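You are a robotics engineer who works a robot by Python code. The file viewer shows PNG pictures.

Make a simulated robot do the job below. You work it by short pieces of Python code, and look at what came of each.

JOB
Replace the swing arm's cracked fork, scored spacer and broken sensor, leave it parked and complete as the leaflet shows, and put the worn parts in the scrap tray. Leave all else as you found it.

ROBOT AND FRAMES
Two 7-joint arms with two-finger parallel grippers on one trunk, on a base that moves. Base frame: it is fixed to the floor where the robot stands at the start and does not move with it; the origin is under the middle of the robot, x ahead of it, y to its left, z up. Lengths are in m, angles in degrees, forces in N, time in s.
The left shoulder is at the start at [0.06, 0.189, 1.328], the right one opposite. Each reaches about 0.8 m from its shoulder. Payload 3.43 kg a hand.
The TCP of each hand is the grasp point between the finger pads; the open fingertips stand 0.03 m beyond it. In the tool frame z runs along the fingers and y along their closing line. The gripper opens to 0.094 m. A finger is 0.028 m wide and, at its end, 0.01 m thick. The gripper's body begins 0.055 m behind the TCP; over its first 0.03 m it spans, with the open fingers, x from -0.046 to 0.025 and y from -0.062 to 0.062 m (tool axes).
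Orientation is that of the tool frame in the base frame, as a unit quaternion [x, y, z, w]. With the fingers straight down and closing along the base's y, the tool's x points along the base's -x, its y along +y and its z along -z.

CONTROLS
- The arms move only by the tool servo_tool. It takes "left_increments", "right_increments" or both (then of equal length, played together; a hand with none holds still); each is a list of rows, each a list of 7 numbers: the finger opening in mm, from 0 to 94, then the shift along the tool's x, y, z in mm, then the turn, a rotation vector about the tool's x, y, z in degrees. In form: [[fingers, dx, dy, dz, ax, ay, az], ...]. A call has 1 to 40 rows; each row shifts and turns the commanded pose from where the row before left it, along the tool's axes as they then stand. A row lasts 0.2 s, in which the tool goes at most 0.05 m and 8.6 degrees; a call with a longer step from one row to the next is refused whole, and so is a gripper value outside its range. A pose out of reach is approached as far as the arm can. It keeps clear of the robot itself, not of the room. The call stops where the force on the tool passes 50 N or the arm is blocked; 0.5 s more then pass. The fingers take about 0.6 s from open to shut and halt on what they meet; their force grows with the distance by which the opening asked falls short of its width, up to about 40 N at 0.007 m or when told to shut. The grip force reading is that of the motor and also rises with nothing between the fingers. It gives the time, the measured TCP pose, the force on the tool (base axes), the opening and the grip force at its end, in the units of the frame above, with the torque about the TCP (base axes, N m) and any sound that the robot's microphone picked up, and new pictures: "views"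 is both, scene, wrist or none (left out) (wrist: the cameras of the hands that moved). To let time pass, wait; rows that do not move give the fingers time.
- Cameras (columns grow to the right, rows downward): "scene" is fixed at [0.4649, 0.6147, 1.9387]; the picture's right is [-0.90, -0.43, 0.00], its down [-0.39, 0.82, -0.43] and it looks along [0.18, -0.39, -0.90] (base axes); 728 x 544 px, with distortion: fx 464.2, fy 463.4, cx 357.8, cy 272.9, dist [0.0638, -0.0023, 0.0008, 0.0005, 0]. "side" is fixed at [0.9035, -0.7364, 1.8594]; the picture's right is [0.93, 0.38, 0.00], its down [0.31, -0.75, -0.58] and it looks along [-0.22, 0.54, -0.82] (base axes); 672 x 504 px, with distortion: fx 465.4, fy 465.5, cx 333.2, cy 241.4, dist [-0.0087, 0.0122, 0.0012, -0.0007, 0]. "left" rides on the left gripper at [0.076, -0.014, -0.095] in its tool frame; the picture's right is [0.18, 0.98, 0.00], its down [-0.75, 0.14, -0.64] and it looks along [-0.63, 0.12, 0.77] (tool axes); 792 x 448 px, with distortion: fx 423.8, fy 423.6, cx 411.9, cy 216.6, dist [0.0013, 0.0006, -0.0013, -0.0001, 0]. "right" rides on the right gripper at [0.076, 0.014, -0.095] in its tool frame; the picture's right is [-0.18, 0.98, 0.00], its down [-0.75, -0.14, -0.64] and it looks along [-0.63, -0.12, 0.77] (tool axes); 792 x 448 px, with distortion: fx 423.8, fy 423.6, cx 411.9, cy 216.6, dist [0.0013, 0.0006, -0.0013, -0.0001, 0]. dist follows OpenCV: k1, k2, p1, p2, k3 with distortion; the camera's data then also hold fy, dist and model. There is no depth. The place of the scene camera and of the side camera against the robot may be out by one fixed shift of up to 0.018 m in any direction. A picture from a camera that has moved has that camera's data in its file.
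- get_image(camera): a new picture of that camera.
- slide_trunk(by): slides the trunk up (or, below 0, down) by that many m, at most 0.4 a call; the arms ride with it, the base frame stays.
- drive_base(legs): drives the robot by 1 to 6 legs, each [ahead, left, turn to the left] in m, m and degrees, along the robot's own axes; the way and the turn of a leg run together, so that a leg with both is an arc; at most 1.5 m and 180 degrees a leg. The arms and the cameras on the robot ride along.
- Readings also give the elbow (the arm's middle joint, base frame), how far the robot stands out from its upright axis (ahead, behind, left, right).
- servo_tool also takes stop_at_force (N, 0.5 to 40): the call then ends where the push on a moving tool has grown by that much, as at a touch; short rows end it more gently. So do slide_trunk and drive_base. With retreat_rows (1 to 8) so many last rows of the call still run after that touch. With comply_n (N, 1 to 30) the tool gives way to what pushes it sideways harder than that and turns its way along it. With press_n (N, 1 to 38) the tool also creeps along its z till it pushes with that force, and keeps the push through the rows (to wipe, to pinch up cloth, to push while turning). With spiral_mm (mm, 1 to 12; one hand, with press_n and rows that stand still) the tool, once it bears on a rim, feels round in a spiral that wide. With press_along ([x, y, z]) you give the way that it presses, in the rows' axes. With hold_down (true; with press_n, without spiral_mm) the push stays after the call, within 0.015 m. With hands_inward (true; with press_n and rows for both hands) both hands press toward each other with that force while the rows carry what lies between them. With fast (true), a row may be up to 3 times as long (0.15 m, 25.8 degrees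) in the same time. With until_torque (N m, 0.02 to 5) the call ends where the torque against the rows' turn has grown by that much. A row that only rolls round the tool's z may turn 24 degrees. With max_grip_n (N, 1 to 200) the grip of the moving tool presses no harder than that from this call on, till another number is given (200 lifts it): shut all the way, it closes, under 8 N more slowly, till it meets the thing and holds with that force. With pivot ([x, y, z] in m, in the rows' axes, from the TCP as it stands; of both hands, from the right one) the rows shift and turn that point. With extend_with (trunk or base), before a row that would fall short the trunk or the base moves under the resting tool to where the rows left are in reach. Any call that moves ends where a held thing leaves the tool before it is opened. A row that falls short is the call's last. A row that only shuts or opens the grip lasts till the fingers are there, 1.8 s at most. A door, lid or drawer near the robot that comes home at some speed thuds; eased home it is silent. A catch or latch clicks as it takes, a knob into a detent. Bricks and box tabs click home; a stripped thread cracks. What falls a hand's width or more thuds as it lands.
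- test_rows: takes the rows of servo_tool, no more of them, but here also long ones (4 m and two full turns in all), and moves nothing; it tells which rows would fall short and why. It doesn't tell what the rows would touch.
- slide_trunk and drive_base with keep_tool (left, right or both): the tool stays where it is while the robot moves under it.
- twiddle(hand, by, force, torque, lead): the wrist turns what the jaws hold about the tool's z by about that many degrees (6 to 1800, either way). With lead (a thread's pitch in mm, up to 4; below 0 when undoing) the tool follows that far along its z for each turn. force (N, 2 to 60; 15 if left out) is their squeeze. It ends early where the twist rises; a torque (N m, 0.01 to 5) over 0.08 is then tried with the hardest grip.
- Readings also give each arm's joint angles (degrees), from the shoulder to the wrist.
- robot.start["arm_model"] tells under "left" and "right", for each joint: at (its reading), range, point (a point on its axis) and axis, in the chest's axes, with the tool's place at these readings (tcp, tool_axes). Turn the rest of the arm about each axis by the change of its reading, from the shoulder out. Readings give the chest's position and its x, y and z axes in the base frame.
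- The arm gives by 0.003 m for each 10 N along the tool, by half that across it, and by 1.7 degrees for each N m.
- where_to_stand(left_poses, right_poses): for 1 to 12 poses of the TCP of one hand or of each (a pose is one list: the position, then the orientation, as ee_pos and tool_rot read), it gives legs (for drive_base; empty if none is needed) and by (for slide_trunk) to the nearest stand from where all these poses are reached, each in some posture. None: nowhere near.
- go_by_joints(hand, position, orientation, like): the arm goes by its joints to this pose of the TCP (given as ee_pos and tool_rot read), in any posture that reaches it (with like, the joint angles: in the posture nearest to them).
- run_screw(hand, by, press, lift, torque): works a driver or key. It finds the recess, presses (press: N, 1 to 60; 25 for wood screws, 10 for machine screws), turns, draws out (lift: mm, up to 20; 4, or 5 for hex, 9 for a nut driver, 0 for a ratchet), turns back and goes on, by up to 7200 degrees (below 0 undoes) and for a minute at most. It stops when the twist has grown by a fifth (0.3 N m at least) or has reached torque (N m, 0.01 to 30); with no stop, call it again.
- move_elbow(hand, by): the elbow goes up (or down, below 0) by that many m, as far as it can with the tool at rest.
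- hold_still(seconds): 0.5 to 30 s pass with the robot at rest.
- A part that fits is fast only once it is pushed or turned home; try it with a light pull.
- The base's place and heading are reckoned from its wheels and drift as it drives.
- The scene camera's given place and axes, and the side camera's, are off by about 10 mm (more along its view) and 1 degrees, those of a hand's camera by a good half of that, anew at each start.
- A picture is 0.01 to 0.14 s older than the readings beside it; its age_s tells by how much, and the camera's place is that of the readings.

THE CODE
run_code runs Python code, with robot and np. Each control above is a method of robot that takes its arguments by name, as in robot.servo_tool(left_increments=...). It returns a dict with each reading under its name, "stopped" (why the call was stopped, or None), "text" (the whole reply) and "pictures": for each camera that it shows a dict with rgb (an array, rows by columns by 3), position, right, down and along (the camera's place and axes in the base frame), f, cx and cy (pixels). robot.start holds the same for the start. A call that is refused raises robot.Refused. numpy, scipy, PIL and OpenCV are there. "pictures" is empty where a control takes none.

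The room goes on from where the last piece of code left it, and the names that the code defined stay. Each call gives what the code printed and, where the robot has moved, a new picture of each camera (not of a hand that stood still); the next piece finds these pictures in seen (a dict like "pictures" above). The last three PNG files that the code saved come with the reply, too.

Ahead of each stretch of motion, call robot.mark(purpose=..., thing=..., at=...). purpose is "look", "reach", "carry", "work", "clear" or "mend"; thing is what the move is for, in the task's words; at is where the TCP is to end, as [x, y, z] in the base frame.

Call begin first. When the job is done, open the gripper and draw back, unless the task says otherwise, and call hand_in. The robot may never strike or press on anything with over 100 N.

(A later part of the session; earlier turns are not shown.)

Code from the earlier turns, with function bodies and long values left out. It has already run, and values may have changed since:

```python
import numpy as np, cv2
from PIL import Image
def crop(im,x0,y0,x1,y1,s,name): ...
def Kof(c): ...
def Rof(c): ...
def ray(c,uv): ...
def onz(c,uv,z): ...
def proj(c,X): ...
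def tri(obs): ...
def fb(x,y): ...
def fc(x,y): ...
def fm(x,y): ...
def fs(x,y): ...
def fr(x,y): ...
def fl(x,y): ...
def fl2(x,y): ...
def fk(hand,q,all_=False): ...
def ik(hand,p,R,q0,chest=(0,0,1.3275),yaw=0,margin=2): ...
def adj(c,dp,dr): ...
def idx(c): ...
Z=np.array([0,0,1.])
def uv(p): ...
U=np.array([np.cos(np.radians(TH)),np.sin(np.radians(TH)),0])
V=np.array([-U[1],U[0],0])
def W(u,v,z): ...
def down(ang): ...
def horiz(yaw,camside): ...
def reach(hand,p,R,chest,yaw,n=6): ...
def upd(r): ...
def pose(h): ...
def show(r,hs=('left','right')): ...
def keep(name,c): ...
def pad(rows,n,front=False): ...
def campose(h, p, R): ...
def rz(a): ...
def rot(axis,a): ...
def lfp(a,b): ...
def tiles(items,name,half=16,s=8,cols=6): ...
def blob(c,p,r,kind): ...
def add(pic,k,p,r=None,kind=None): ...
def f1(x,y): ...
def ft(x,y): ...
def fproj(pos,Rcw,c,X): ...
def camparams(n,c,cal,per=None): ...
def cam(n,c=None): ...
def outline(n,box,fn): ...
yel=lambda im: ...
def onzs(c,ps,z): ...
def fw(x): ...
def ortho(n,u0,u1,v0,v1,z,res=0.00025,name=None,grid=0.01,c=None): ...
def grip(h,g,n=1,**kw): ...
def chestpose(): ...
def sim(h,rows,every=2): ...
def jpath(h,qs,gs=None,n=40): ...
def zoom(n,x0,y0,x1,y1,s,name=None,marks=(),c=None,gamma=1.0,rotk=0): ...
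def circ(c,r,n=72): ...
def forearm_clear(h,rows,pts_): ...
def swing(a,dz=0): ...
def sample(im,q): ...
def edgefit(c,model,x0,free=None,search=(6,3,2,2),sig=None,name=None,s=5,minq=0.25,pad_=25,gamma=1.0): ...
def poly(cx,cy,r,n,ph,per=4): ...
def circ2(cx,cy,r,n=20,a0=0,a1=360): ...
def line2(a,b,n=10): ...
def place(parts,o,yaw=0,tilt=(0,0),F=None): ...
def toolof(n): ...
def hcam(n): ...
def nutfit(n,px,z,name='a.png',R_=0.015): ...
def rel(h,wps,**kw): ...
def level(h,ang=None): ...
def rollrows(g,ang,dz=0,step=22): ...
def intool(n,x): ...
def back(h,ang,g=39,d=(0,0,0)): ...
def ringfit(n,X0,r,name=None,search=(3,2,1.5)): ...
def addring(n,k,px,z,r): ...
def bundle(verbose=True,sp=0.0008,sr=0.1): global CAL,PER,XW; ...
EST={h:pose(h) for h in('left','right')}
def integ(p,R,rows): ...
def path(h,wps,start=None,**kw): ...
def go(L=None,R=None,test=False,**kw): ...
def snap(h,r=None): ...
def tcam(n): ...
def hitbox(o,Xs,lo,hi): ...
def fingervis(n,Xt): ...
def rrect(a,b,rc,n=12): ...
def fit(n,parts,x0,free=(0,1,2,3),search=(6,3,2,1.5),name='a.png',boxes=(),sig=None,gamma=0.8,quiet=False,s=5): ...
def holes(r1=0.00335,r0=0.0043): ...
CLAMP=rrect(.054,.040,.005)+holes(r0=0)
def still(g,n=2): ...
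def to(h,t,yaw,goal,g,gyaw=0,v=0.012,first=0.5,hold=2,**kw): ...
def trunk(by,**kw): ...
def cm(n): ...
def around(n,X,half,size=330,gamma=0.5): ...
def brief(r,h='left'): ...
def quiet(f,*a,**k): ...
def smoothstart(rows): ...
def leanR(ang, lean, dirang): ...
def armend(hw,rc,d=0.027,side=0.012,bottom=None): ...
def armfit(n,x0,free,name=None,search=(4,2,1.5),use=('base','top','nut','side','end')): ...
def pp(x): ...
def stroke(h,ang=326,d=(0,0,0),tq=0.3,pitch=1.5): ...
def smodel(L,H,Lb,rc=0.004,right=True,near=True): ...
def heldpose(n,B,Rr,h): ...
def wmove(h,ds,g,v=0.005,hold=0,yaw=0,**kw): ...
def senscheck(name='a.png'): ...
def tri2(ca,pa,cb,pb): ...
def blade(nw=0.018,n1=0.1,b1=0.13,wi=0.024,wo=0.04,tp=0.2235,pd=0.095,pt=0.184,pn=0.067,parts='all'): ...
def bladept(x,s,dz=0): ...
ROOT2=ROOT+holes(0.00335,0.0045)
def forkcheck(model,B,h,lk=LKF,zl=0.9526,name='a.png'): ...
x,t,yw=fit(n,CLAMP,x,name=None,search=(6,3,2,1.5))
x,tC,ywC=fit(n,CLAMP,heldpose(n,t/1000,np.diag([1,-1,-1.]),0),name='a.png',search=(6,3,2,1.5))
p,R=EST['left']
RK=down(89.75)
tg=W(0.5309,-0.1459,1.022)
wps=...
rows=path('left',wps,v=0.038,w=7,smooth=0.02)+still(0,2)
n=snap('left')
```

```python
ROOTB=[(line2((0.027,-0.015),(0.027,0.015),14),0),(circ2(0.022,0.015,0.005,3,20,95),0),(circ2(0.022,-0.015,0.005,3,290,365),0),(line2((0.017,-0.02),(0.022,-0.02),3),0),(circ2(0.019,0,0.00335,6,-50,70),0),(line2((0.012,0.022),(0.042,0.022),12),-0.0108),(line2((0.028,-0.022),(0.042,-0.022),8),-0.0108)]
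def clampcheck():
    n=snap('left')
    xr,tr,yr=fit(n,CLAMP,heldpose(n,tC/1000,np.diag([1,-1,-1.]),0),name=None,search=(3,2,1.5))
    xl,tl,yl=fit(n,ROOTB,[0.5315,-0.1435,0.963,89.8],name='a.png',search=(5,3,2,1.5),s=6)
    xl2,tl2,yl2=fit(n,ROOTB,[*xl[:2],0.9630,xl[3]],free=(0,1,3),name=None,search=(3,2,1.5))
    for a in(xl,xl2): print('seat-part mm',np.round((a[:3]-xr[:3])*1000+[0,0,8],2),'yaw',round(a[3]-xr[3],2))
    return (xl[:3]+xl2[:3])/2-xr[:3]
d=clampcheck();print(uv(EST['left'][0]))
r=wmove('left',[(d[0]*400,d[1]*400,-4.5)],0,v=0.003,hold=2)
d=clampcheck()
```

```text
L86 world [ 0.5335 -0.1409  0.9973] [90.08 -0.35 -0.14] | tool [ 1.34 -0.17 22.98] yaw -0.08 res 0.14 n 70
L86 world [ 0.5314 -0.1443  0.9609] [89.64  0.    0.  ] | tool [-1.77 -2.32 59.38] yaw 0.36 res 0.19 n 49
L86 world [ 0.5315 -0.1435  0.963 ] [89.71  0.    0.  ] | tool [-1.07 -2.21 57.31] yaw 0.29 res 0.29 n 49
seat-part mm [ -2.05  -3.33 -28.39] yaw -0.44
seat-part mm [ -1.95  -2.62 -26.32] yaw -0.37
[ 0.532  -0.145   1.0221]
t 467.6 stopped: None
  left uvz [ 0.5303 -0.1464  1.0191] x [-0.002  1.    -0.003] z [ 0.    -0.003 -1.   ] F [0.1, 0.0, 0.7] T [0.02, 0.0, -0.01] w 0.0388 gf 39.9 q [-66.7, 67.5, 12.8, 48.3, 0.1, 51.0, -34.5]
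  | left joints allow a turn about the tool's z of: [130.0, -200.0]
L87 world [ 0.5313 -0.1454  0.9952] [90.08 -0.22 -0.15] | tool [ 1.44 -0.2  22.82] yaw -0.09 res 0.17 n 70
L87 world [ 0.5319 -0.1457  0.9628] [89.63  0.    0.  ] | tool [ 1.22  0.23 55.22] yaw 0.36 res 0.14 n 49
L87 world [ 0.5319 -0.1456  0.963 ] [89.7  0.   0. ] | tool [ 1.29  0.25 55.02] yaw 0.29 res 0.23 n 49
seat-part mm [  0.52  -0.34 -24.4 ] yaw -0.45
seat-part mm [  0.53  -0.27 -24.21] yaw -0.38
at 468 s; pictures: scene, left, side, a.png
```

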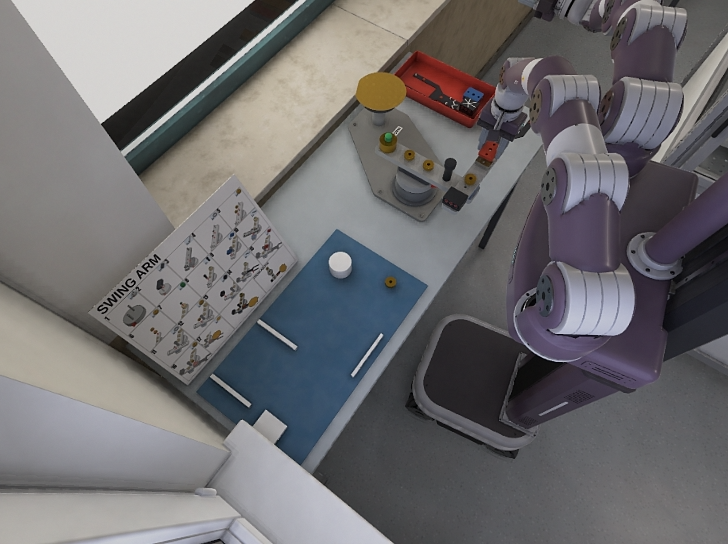

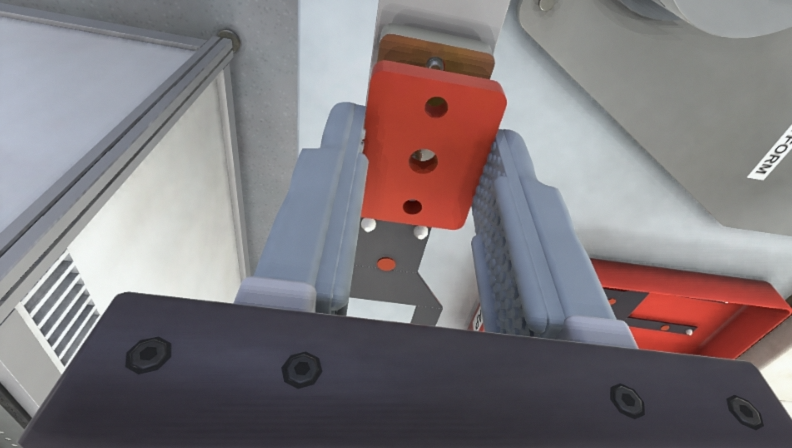

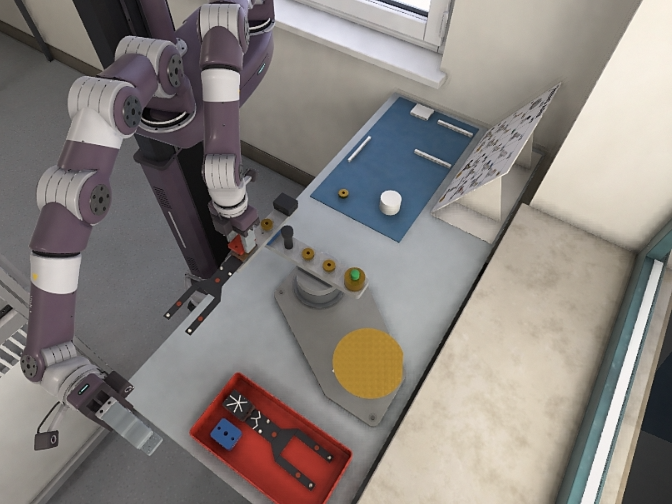

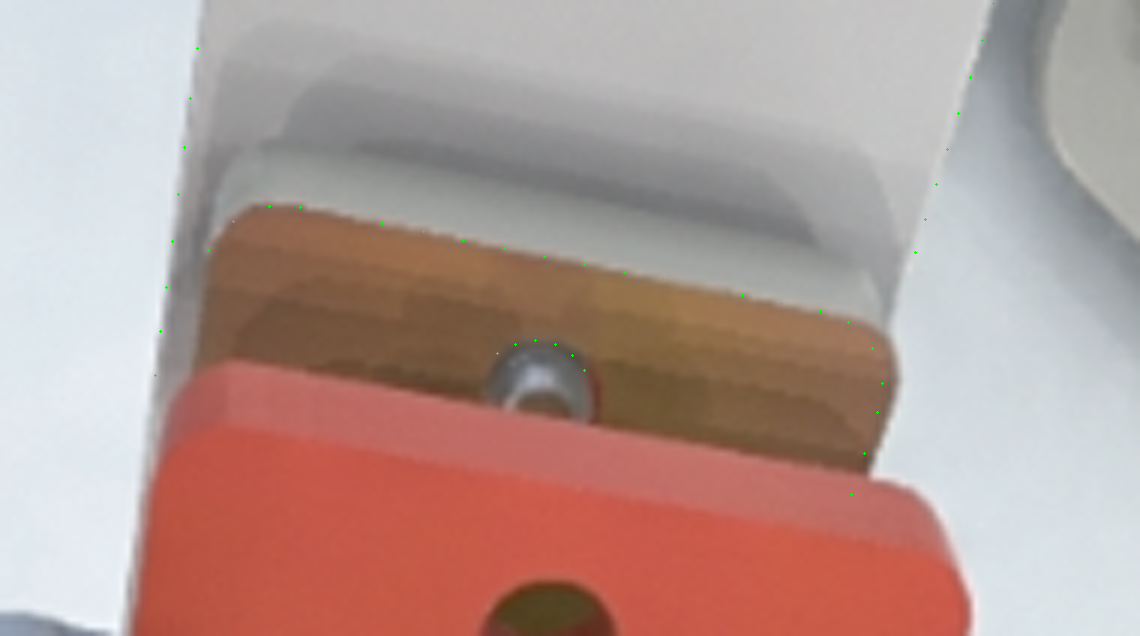

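```python
n='L87'
a=zoom('L79',415,90,460,135,16,gamma=0.9);b=zoom(n,412,45,457,90,16,gamma=0.9);Image.fromarray(np.hstack([a,b])).save('a.png')
xb,tb,yb=fit(n,blade()[:2]+blade()[4:6]+blade()[2:4],[0.5315,-0.1445,0.956,-90.3,1.5,0],free=(0,1,2,3,4),name='b.png',search=(6,3,2,1.5),boxes=[((-0.026,-0.02,0.022),(0.029,0.02,0.031))])
xr,_,_=fit('L79',ROOT2,heldpose('L79',np.array((1.5,-0.2,22.3))/1000,np.diag([1,-1,-1.]),0),name=None,search=(3,2,1.5))
c=hcam('L79');print([(h,np.round(proj(c,W(*(xr[:3]+rz(xr[3])@[0.019,0,h]))),1)) for h in(0.004,0.005,0.006,0.007)])
```

```text
L87 world [ 0.5309 -0.146   0.9553] [-89.57   2.28   0.  ] | tool [ 0.93 -0.72 62.69] yaw 179.57 res 0.14 n 33
L79 world [ 0.5307 -0.1453  0.9609] [89.7  -0.23 -0.25] | tool [ 1.11 -0.19 22.83] yaw -0.2 res 0.3 n 93
[(0.004, array([436.1, 114.7])), (0.005, array([436.2, 116.3])), (0.006, array([436.4, 118. ])), (0.007, array([436.6, 119.7]))]
at 468 s; pictures: a.png, b.png
```

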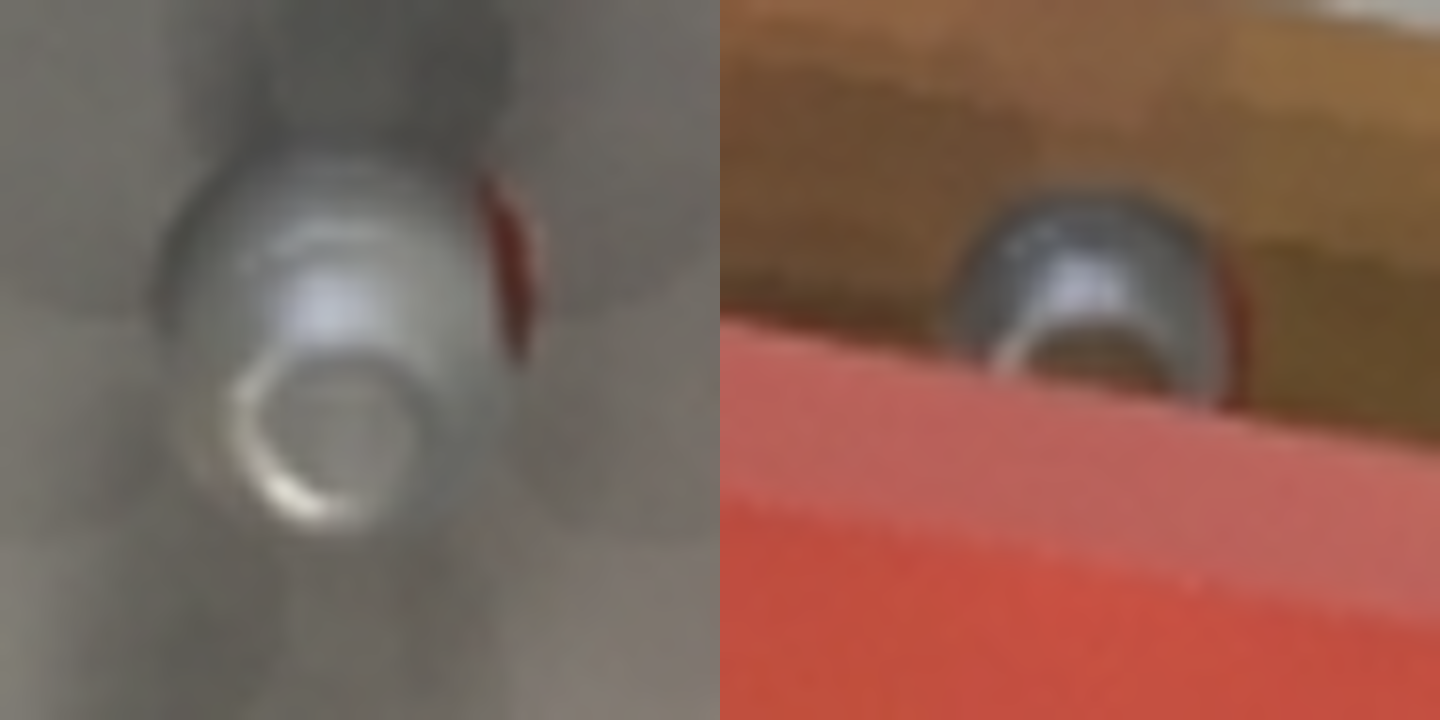

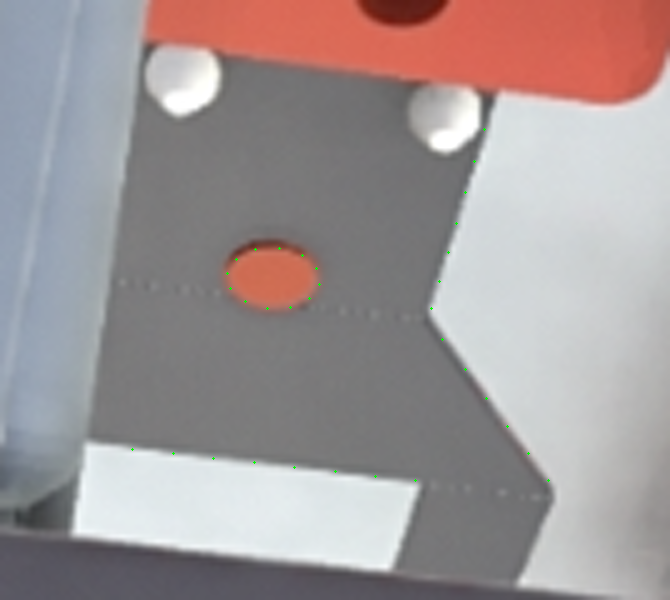

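```python
c=hcam('L87');xr,_,_=fit('L87',CLAMP,heldpose('L87',tC/1000,np.diag([1,-1,-1.]),0),name=None,search=(3,2,1.5))
for z in(0.966,0.967,0.968):
    o=uv(onz(c,(435.25,69.0),z));print(z,np.round((o-np.array([0,0.019,0])-xr[:3])*1000,2))
```

```text
L87 world [ 0.5313 -0.1454  0.9952] [90.08 -0.22 -0.15] | tool [ 1.44 -0.2  22.82] yaw -0.09 res 0.17 n 70
0.966 [  1.14  -0.06 -29.21]
0.967 [  1.01   0.32 -28.21]
0.968 [  0.88   0.69 -27.21]
at 468 s; pictures: none, as the robot has not moved
```

```python
r=wmove('left',[(0.85,0.3,-3),(0.85,0.3,-28)],0,v=0.0035,yaw=-0.3,stop_at_force=5)
n=snap('left');xr,_,_=fit(n,CLAMP,heldpose(n,tC/1000,np.diag([1,-1,-1.]),0),name='a.png',search=(3,2,1.5))
xb,tb,yb=fit(n,blade()[:2]+blade()[4:6]+blade()[2:4],[0.5315,-0.1445,0.9546,-90.3,0,0],free=(0,1,2,3,4),name='b.png',search=(6,3,2,1.5),boxes=[((-0.026,-0.02,0.022),(0.029,0.02,0.04))])
```

```text
t 470.1 stopped: stopped in row 10 (left hand): the force on the tool changed by as much as was asked; the commanded pose now lies on the row's line, as far along as the tool got
  left uvz [ 0.5309 -0.1474  0.9929] x [ 0.006  1.    -0.002] z [-0.001 -0.002 -1.   ] F [-1.0, 1.5, 0.3] T [0.09, 0.01, 0.02] w 0.0388 gf 39.7 q [-66.6, 71.6, 12.3, 45.6, 0.1, 50.3, -35.0]
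  | left joints allow a turn about the tool's z of: [130.0, -200.0]
  | stopped in row 10 (left hand): the force on the tool changed by as much as was asked; the commanded pose now lies on the row's line, as far along as the tool got
L88 world [ 0.5316 -0.1447  0.9703] [89.59  0.01 -0.  ] | tool [ 1.45 -0.21 22.81] yaw 0.01 res 0.19 n 70
L88 world [ 0.5312 -0.1462  0.9565] [-89.88   1.75   0.  ] | tool [-0.12 -0.61 36.56] yaw 179.48 res 0.06 n 23
at 470 s; pictures: scene, left, side, a.png, b.png
```

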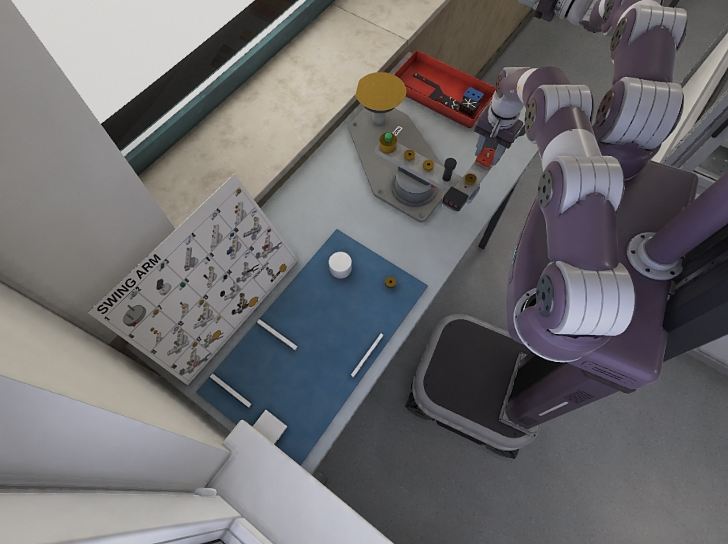

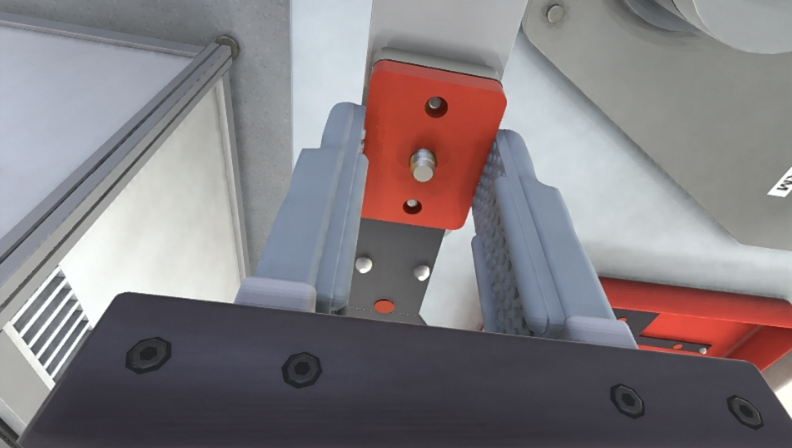

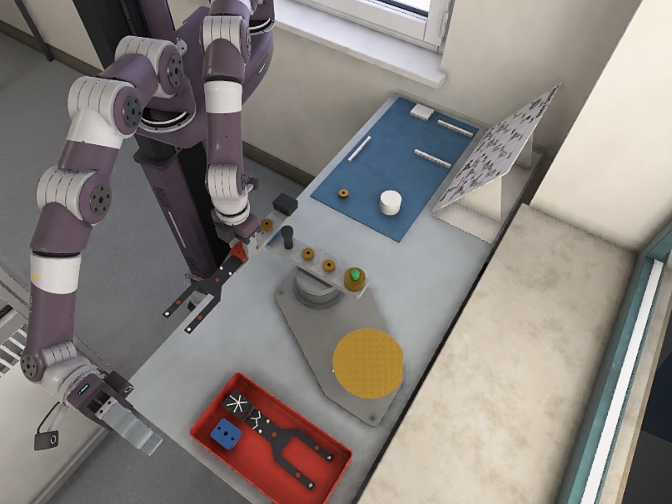

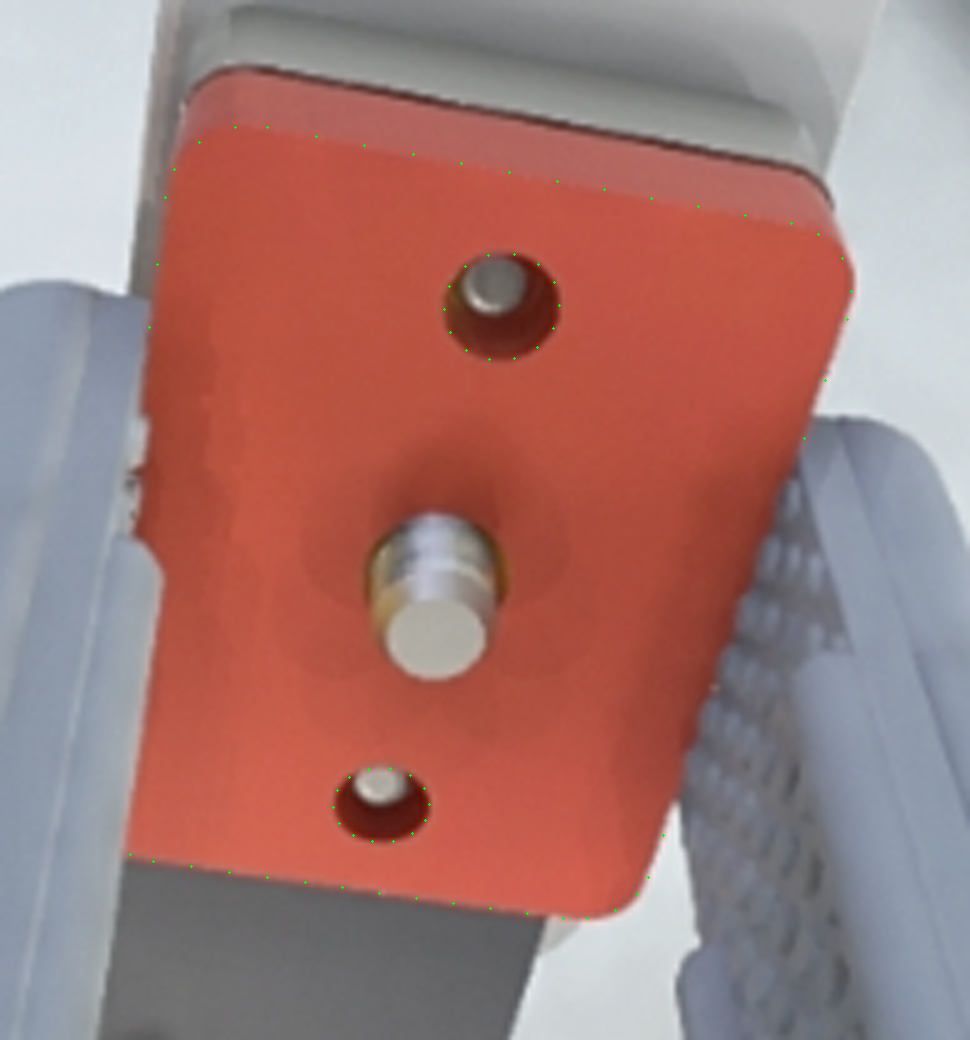

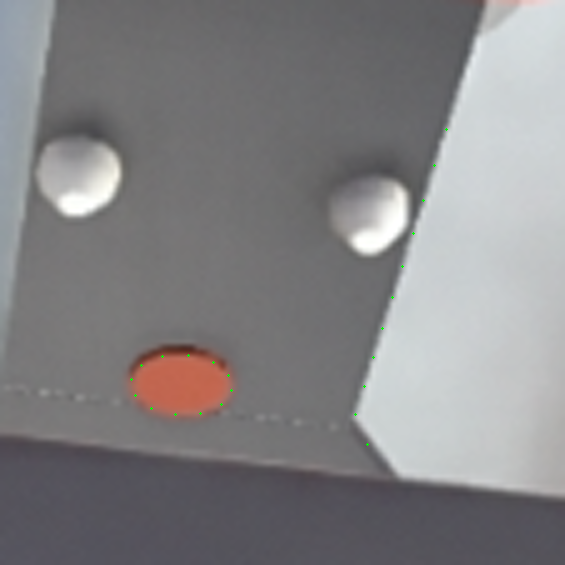

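```python
xn=nutfit('L81',(139,122),0.819,name=None)
ang=[a for a in (xn[3]+15+30*np.arange(-1,14)) if 195<a<=225][0];print(ang)
p,R=EST['left']
robot.mark(purpose='clear',thing='red clamp',at=list(p+Z*0.045))
r=go(L=[[44,0,0,0,0,0,0],[50,0,0,0,0,0,0]])
n=snap('left');CLAMP_REL=n
tg=W(0.5635,0.2358,0.866)
robot.mark(purpose='reach',thing='fork nut',at=list(W(0.5635,0.2358,0.839)))
rows=path('left',[(p+Z*0.045+V*0.004,R,50),(W(0.533,-0.05,1.052),down(110),46),(W(0.545,0.09,1.04),down(150),44),(tg+Z*0.05-V*0.015,down(ang-5),42),(tg,down(ang),42)],v=0.042,w=8,g0=50,smooth=0.015)+still(42,2)
go(L=rows,test=True)
r=go(L=rows)
n=snap('left');xn=nutfit(n,proj(hcam(n),W(0.5635,0.2358,0.819)).ravel(),0.819)
Image.fromarray(np.hstack([zoom(k,330,40,530,330,3) for k in('L88',CLAMP_REL)])).save('b.png')
```

```text
L81 nut [ 0.5656  0.2371  0.8184 11.7442] res 0.14 in tool mm [-14.279  -99.2305  44.2275]
206.744218975313
t 471.3 stopped: None
  left uvz [ 0.5324 -0.1458  0.9935] x [ 0.006  1.    -0.   ] z [-0.003 -0.    -1.   ] F [-0.3, -0.1, 0.2] T [-0.03, 0.0, 0.0] w 0.0497 gf 0.0 q [-66.6, 71.8, 12.1, 45.3, 0.1, 50.7, -35.0]
  | left joints allow a turn about the tool's z of: [130.0, -200.0]
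20 rows: every row is in reach
t 475.5 stopped: None
  left uvz [0.564  0.2349 0.8676] x [-0.896 -0.444 -0.001] z [ 0.003 -0.003 -1.   ] F [0.1, 0.0, 0.3] T [-0.02, -0.01, 0.0] w 0.0428 gf 0.1 q [-22.2, 57.6, 41.2, 75.5, 3.2, 5.6, 34.3]
  | left joints allow a turn about the tool's z of: [210.0, -290.0]
L90 nut [ 0.5635  0.2365  0.8179 12.1131] res 0.03 in tool mm [-0.6737  1.912  48.4294]
at 476 s; pictures: scene, left, side, a.png, b.png
```

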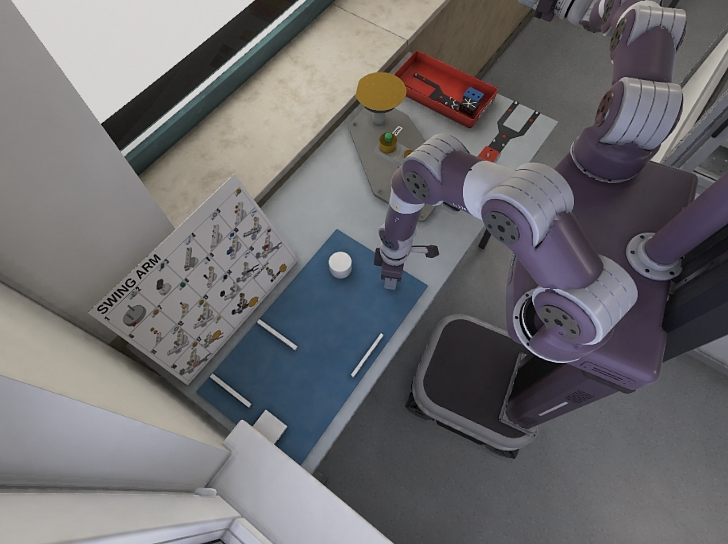

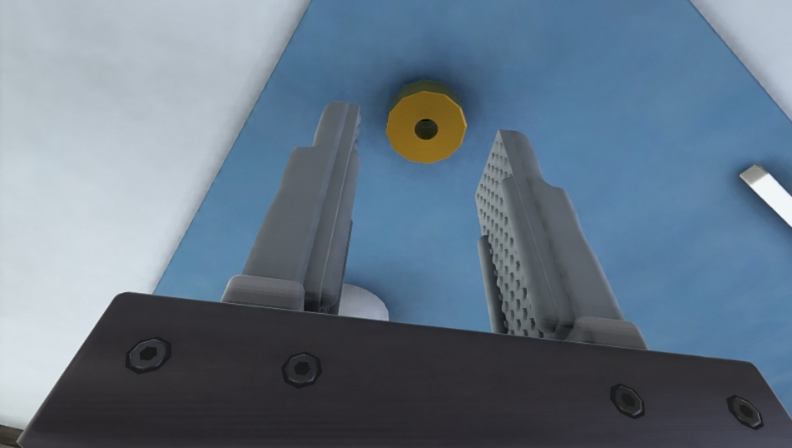

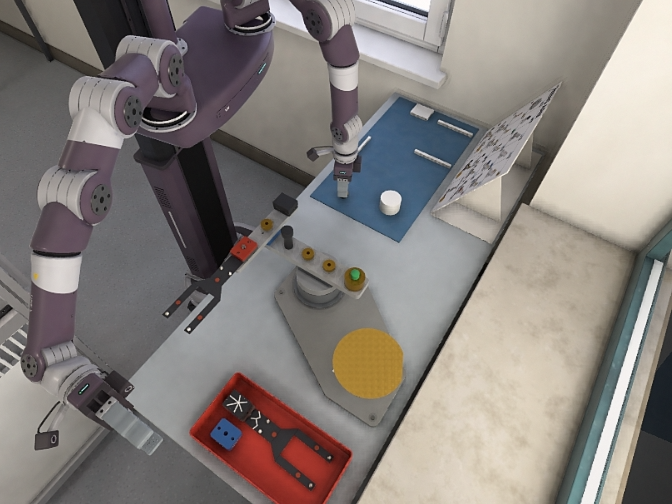

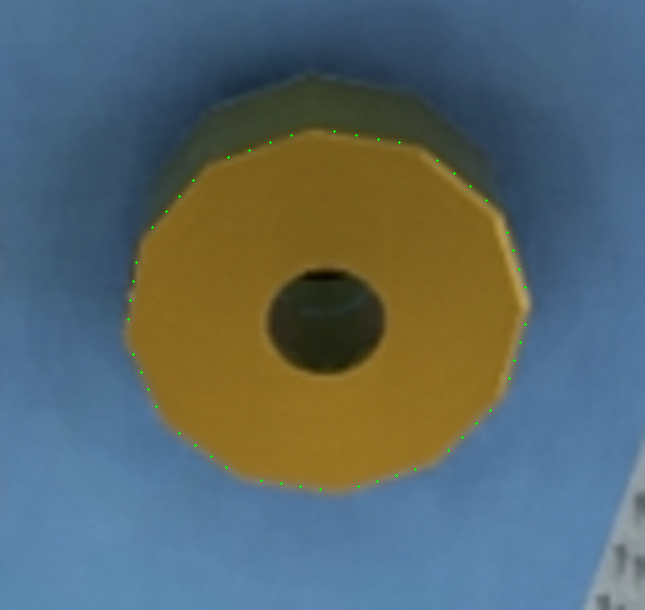

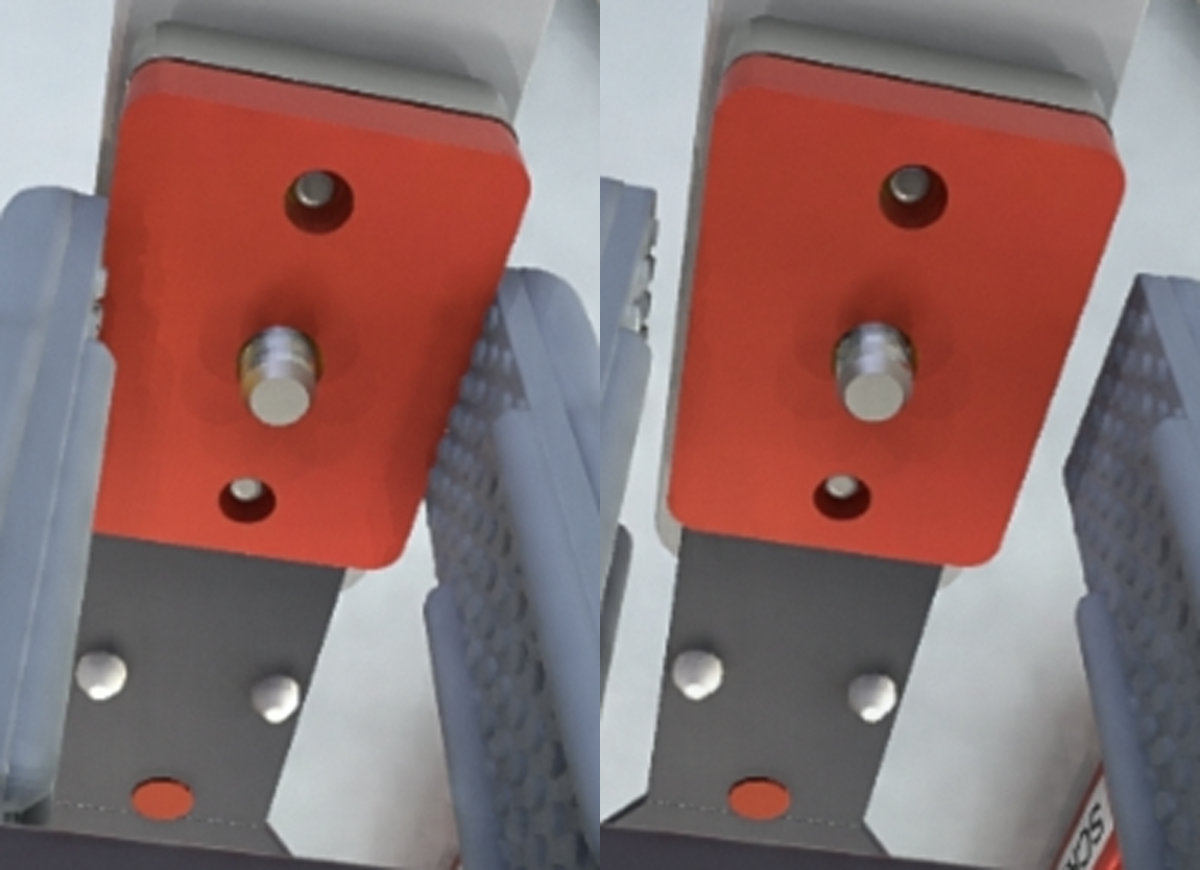

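```python
t=intool(n,xn)
r=to('left',t*[0.8,0.7,1],0,(0.6,-0.3,19.6),38,gyaw=0,v=0.012,hold=2)
n=snap('left');xn=nutfit(n,proj(hcam(n),W(*xn[:3])).ravel(),0.819,name=None);t=intool(n,xn);px=proj(hcam(n),W(*xn[:3])).ravel();print(px)
# aim for the picture place of the roll axis
dx=-(px[1]-169)/2.9;dy=(px[0]-422)/3.0+0.17*dx*-1
dz=float(np.clip(uv(pose('left')[0])[2]-0.8385,-1.5,1.5));print(dx,dy,dz)
r=go(L=[[34,float(dx),float(dy),dz,0,0,0],[32,0,0,0,0,0,0],[0,0,0,0,0,0,0]],max_grip_n=200)
n=snap('left');xn=nutfit(n,proj(hcam(n),W(*xn[:3])).ravel(),0.819);tN=intool(n,xn);print(proj(hcam(n),W(*xn[:3])))
```

```text
t 476.8 stopped: None
  left uvz [0.564  0.2385 0.8367] x [-0.896 -0.444  0.   ] z [ 0.001 -0.002 -1.   ] F [0.0, 1.5, -0.9] T [0.01, 0.01, 0.02] w 0.0379 gf 0.1 q [-21.7, 64.1, 40.3, 70.5, 2.8, 5.0, 34.1]
  | left joints allow a turn about the tool's z of: [360.0, -290.0]
L91 nut [ 0.5643  0.2359  0.8184 12.0459] res 0.11 in tool mm [ 1.2348 -1.7316 17.4752]
[418.1476 170.6252]
-0.5604003158393998 -1.188869574444272 -0.0018000000000000238
t 478.4 stopped: None
  left uvz [0.5649 0.237  0.8371] x [-0.892 -0.452  0.003] z [ 0.    -0.006 -1.   ] F [0.2, 0.2, -0.4] T [-0.02, -0.01, -0.01] w 0.027 gf 40.2 q [-21.8, 64.0, 40.4, 70.4, 4.6, 5.0, 32.9]
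  | left joints allow a turn about the tool's z of: [210.0, -290.0]
L92 nut [ 0.5645  0.2364  0.8181 21.2476] res 0.17 in tool mm [ 1.0177 -0.1021 18.2858]
[423.1049 170.5193]
at 478 s; pictures: scene, left, side, a.png
```

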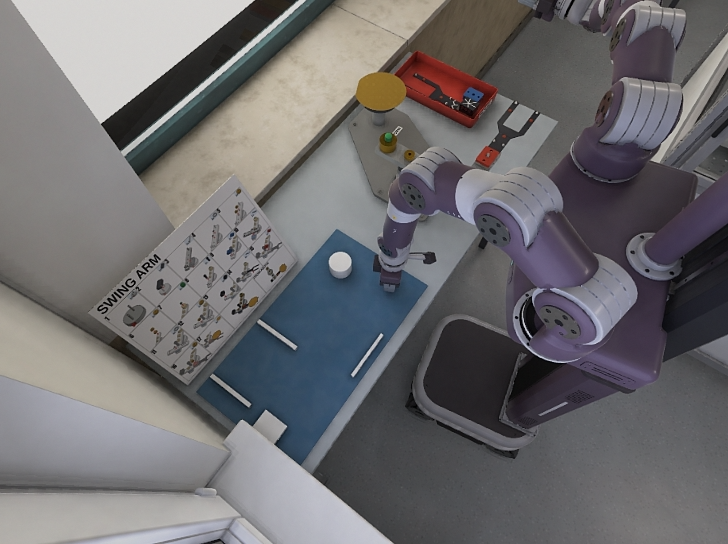

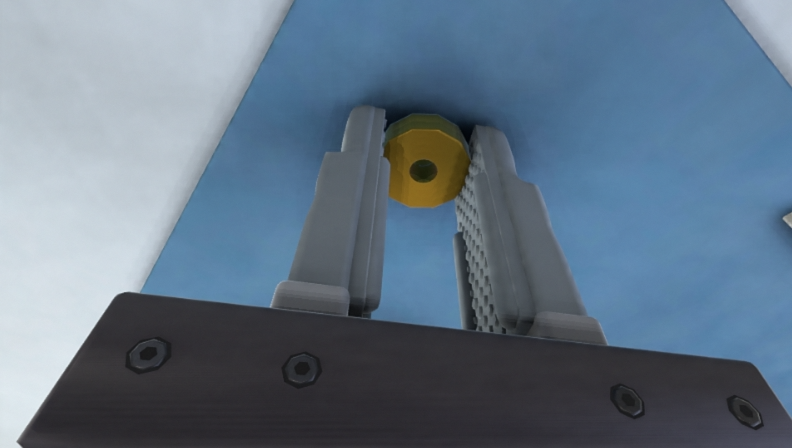

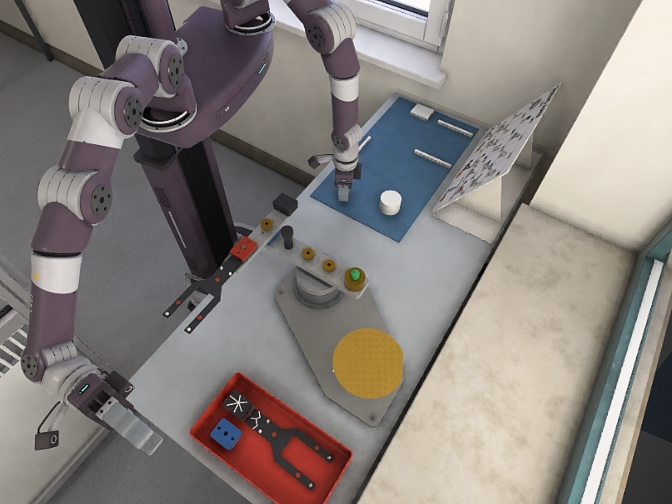

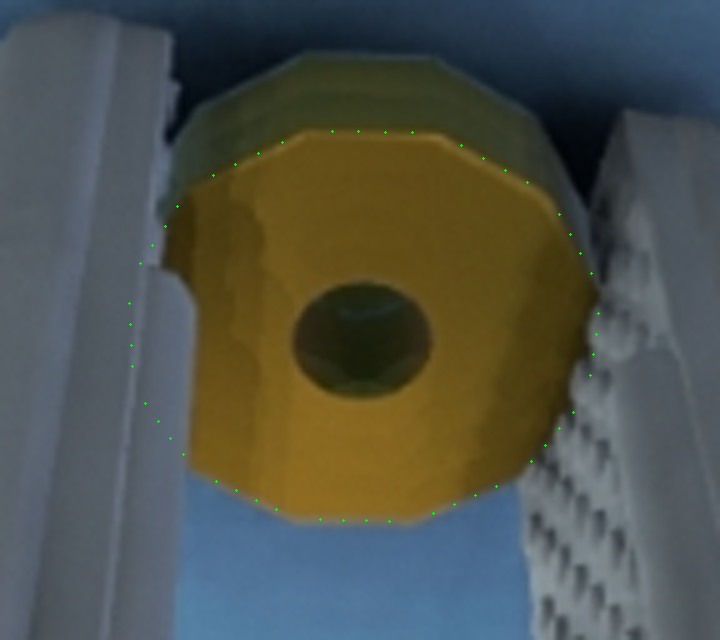

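```python
p,R=EST['left'];RN=down(289.5)
tg=W(0.5313,-0.1443,1.025)-RN@np.array([0.0008,-0.0002,0])
robot.mark(purpose='carry',thing='fork nut',at=list(W(0.5313,-0.1443,1.012)))
rows=path('left',[(p+Z*0.06-V*0.005,down(214),0),(W(0.54,0.10,1.04),down(250),0),(W(0.5315,-0.10,1.052),down(285),0),(tg+Z*0.014+V*0.003,RN,0),(tg,RN,0)],v=0.04,w=8,smooth=0.02)
# ease in longer, so the arm has caught up on arrival
last=np.array(rows[-1]);rows=rows[:-1]+[[0,*map(float,last[1:]*k)] for k in(0.55,0.3,0.15)]+still(0,2)
go(L=rows,test=True)
r=go(L=rows)
n=snap('left');print(n)
CL2=[(line2((-0.027,-0.015),(-0.027,0.015),12),0),(line2((-0.022,-0.02),(0.0,-0.02),10),0),(line2((-0.022,0.02),(-0.012,0.02),6),0),(circ2(-0.019,0,0.00335,14),0),(circ2(-0.022,0.015,0.005,3,110,185),0),(circ2(-0.022,-0.015,0.005,3,200,275),0)]
x,t,yw=fit(n,CL2,[0.5313,-0.1443,0.9705,89.7],name='a.png',search=(8,4,2,1.5))
x2,t2,yw2=fit(n,CL2,[*x[:2],0.9703,x[3]],free=(0,1,3),name=None,search=(2,1.5))
```

```text
19 rows: every row is in reach
t 482.3 stopped: None
  left uvz [ 0.5311 -0.1434  1.0239] x [ 0.33  -0.944 -0.002] z [ 0.005  0.004 -1.   ] F [-0.4, 0.8, -1.1] T [0.03, -0.02, 0.01] w 0.0269 gf 40.0 q [-66.6, 66.0, 13.3, 49.6, -0.3, 51.0, 165.0]
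  | left joints allow a turn about the tool's z of: [330.0, 0.0]
L93
L93 world [ 0.5317 -0.1446  0.9697] [89.69  0.    0.  ] | tool [ 2.01  0.35 52.94] yaw -160.37 res 0.04 n 48
L93 world [ 0.5318 -0.1447  0.9703] [89.84  0.    0.  ] | tool [ 2.21  0.29 52.31] yaw -160.52 res 0.19 n 48
at 482 s; pictures: scene, left, side, a.png
```

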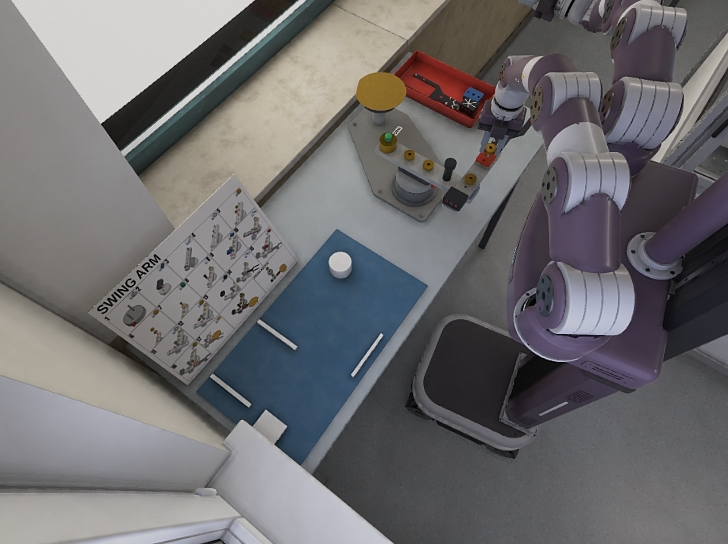

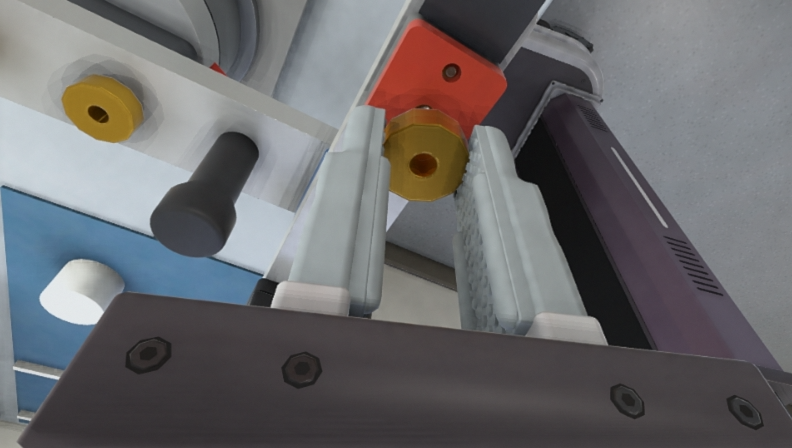

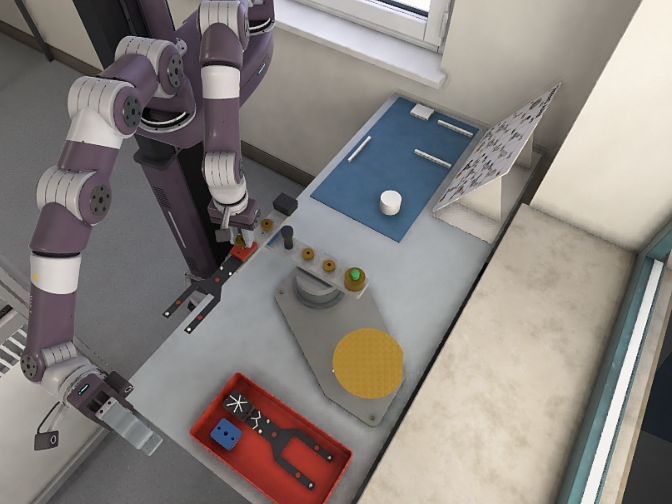

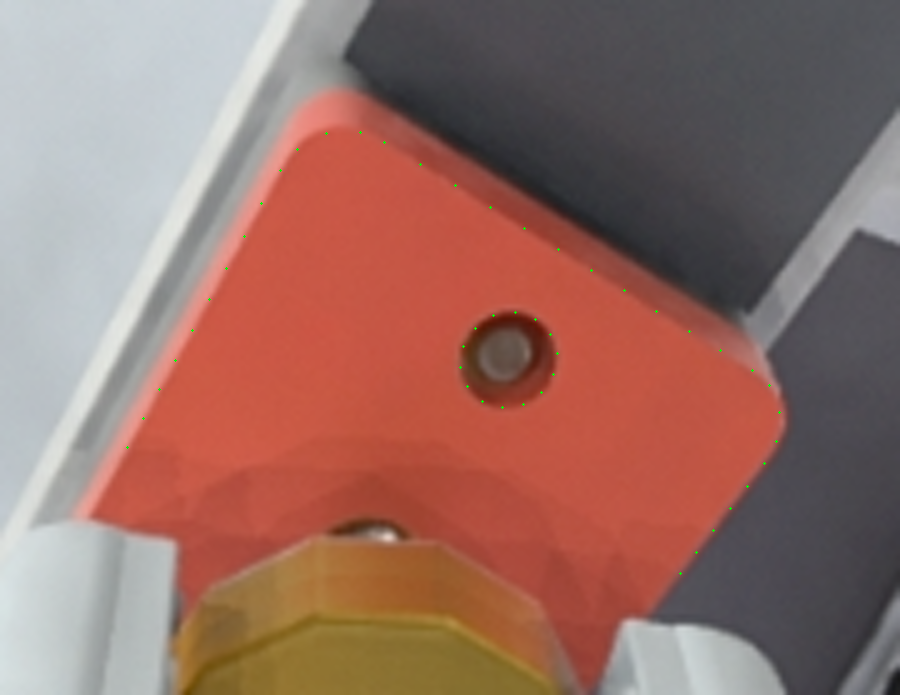

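```python
NUTM=[(poly(0,0,0.015,12,0),0),(circ2(0,0,0.0043,14),0)]
def nutpose(n,px,tz=0.019,name='a.png'):
    c=hcam(n);p,R=toolof(n);o=uv(onz(c,px,p[2]-tz));best=None;xa=np.degrees(np.arctan2(R[:,0]@V,R[:,0]@U))
    for ph in(0,7.5,15,22.5):
        pts_,T=poly(0,0,0.015,12,np.radians(ph));m=(pts_@[1,0]>0.008)
        mod=[((pts_,T),0),((pts_[m],T[m]),-0.015)]
        P_=place(mod,o,xa)[0];vis=fingervis(n,(P_-p)@R)
        f=lambda x:tuple(a[vis] for a in place(mod,x[:3],x[3],x[4:6]))
        x,e=edgefit(c,f,[*o,xa,0,0],search=(4,2,1.5),free=[0,1,2,3])
        if best is None or e<best[1]: best=(x,e,f)
    x,e=edgefit(c,best[2],best[0],search=(1.5,),free=[0,1,2,3],name=name,s=7)
    print(n,np.round(x,4),round(e,2),np.round(intool(n,x),2));return x
nutpose('L92',(423,170.5),name='b.png');xn=nutpose(n,(423.5,164.5))
Image.fromarray(np.hstack([zoom(k,365,90,490,220,5,gamma=0.7) for k in('L92',n)])).save('c.png')
```

```text
L92 [   0.5645    0.2363    0.8183 -151.3404    0.        0.    ] 0.09 [ 1.1  -0.13 18.15]
L93 [  0.5311  -0.1427   1.     -85.8564   0.       0.    ] 0.73 [-0.    0.16 22.57]
at 482 s; pictures: b.png, a.png, c.png
```

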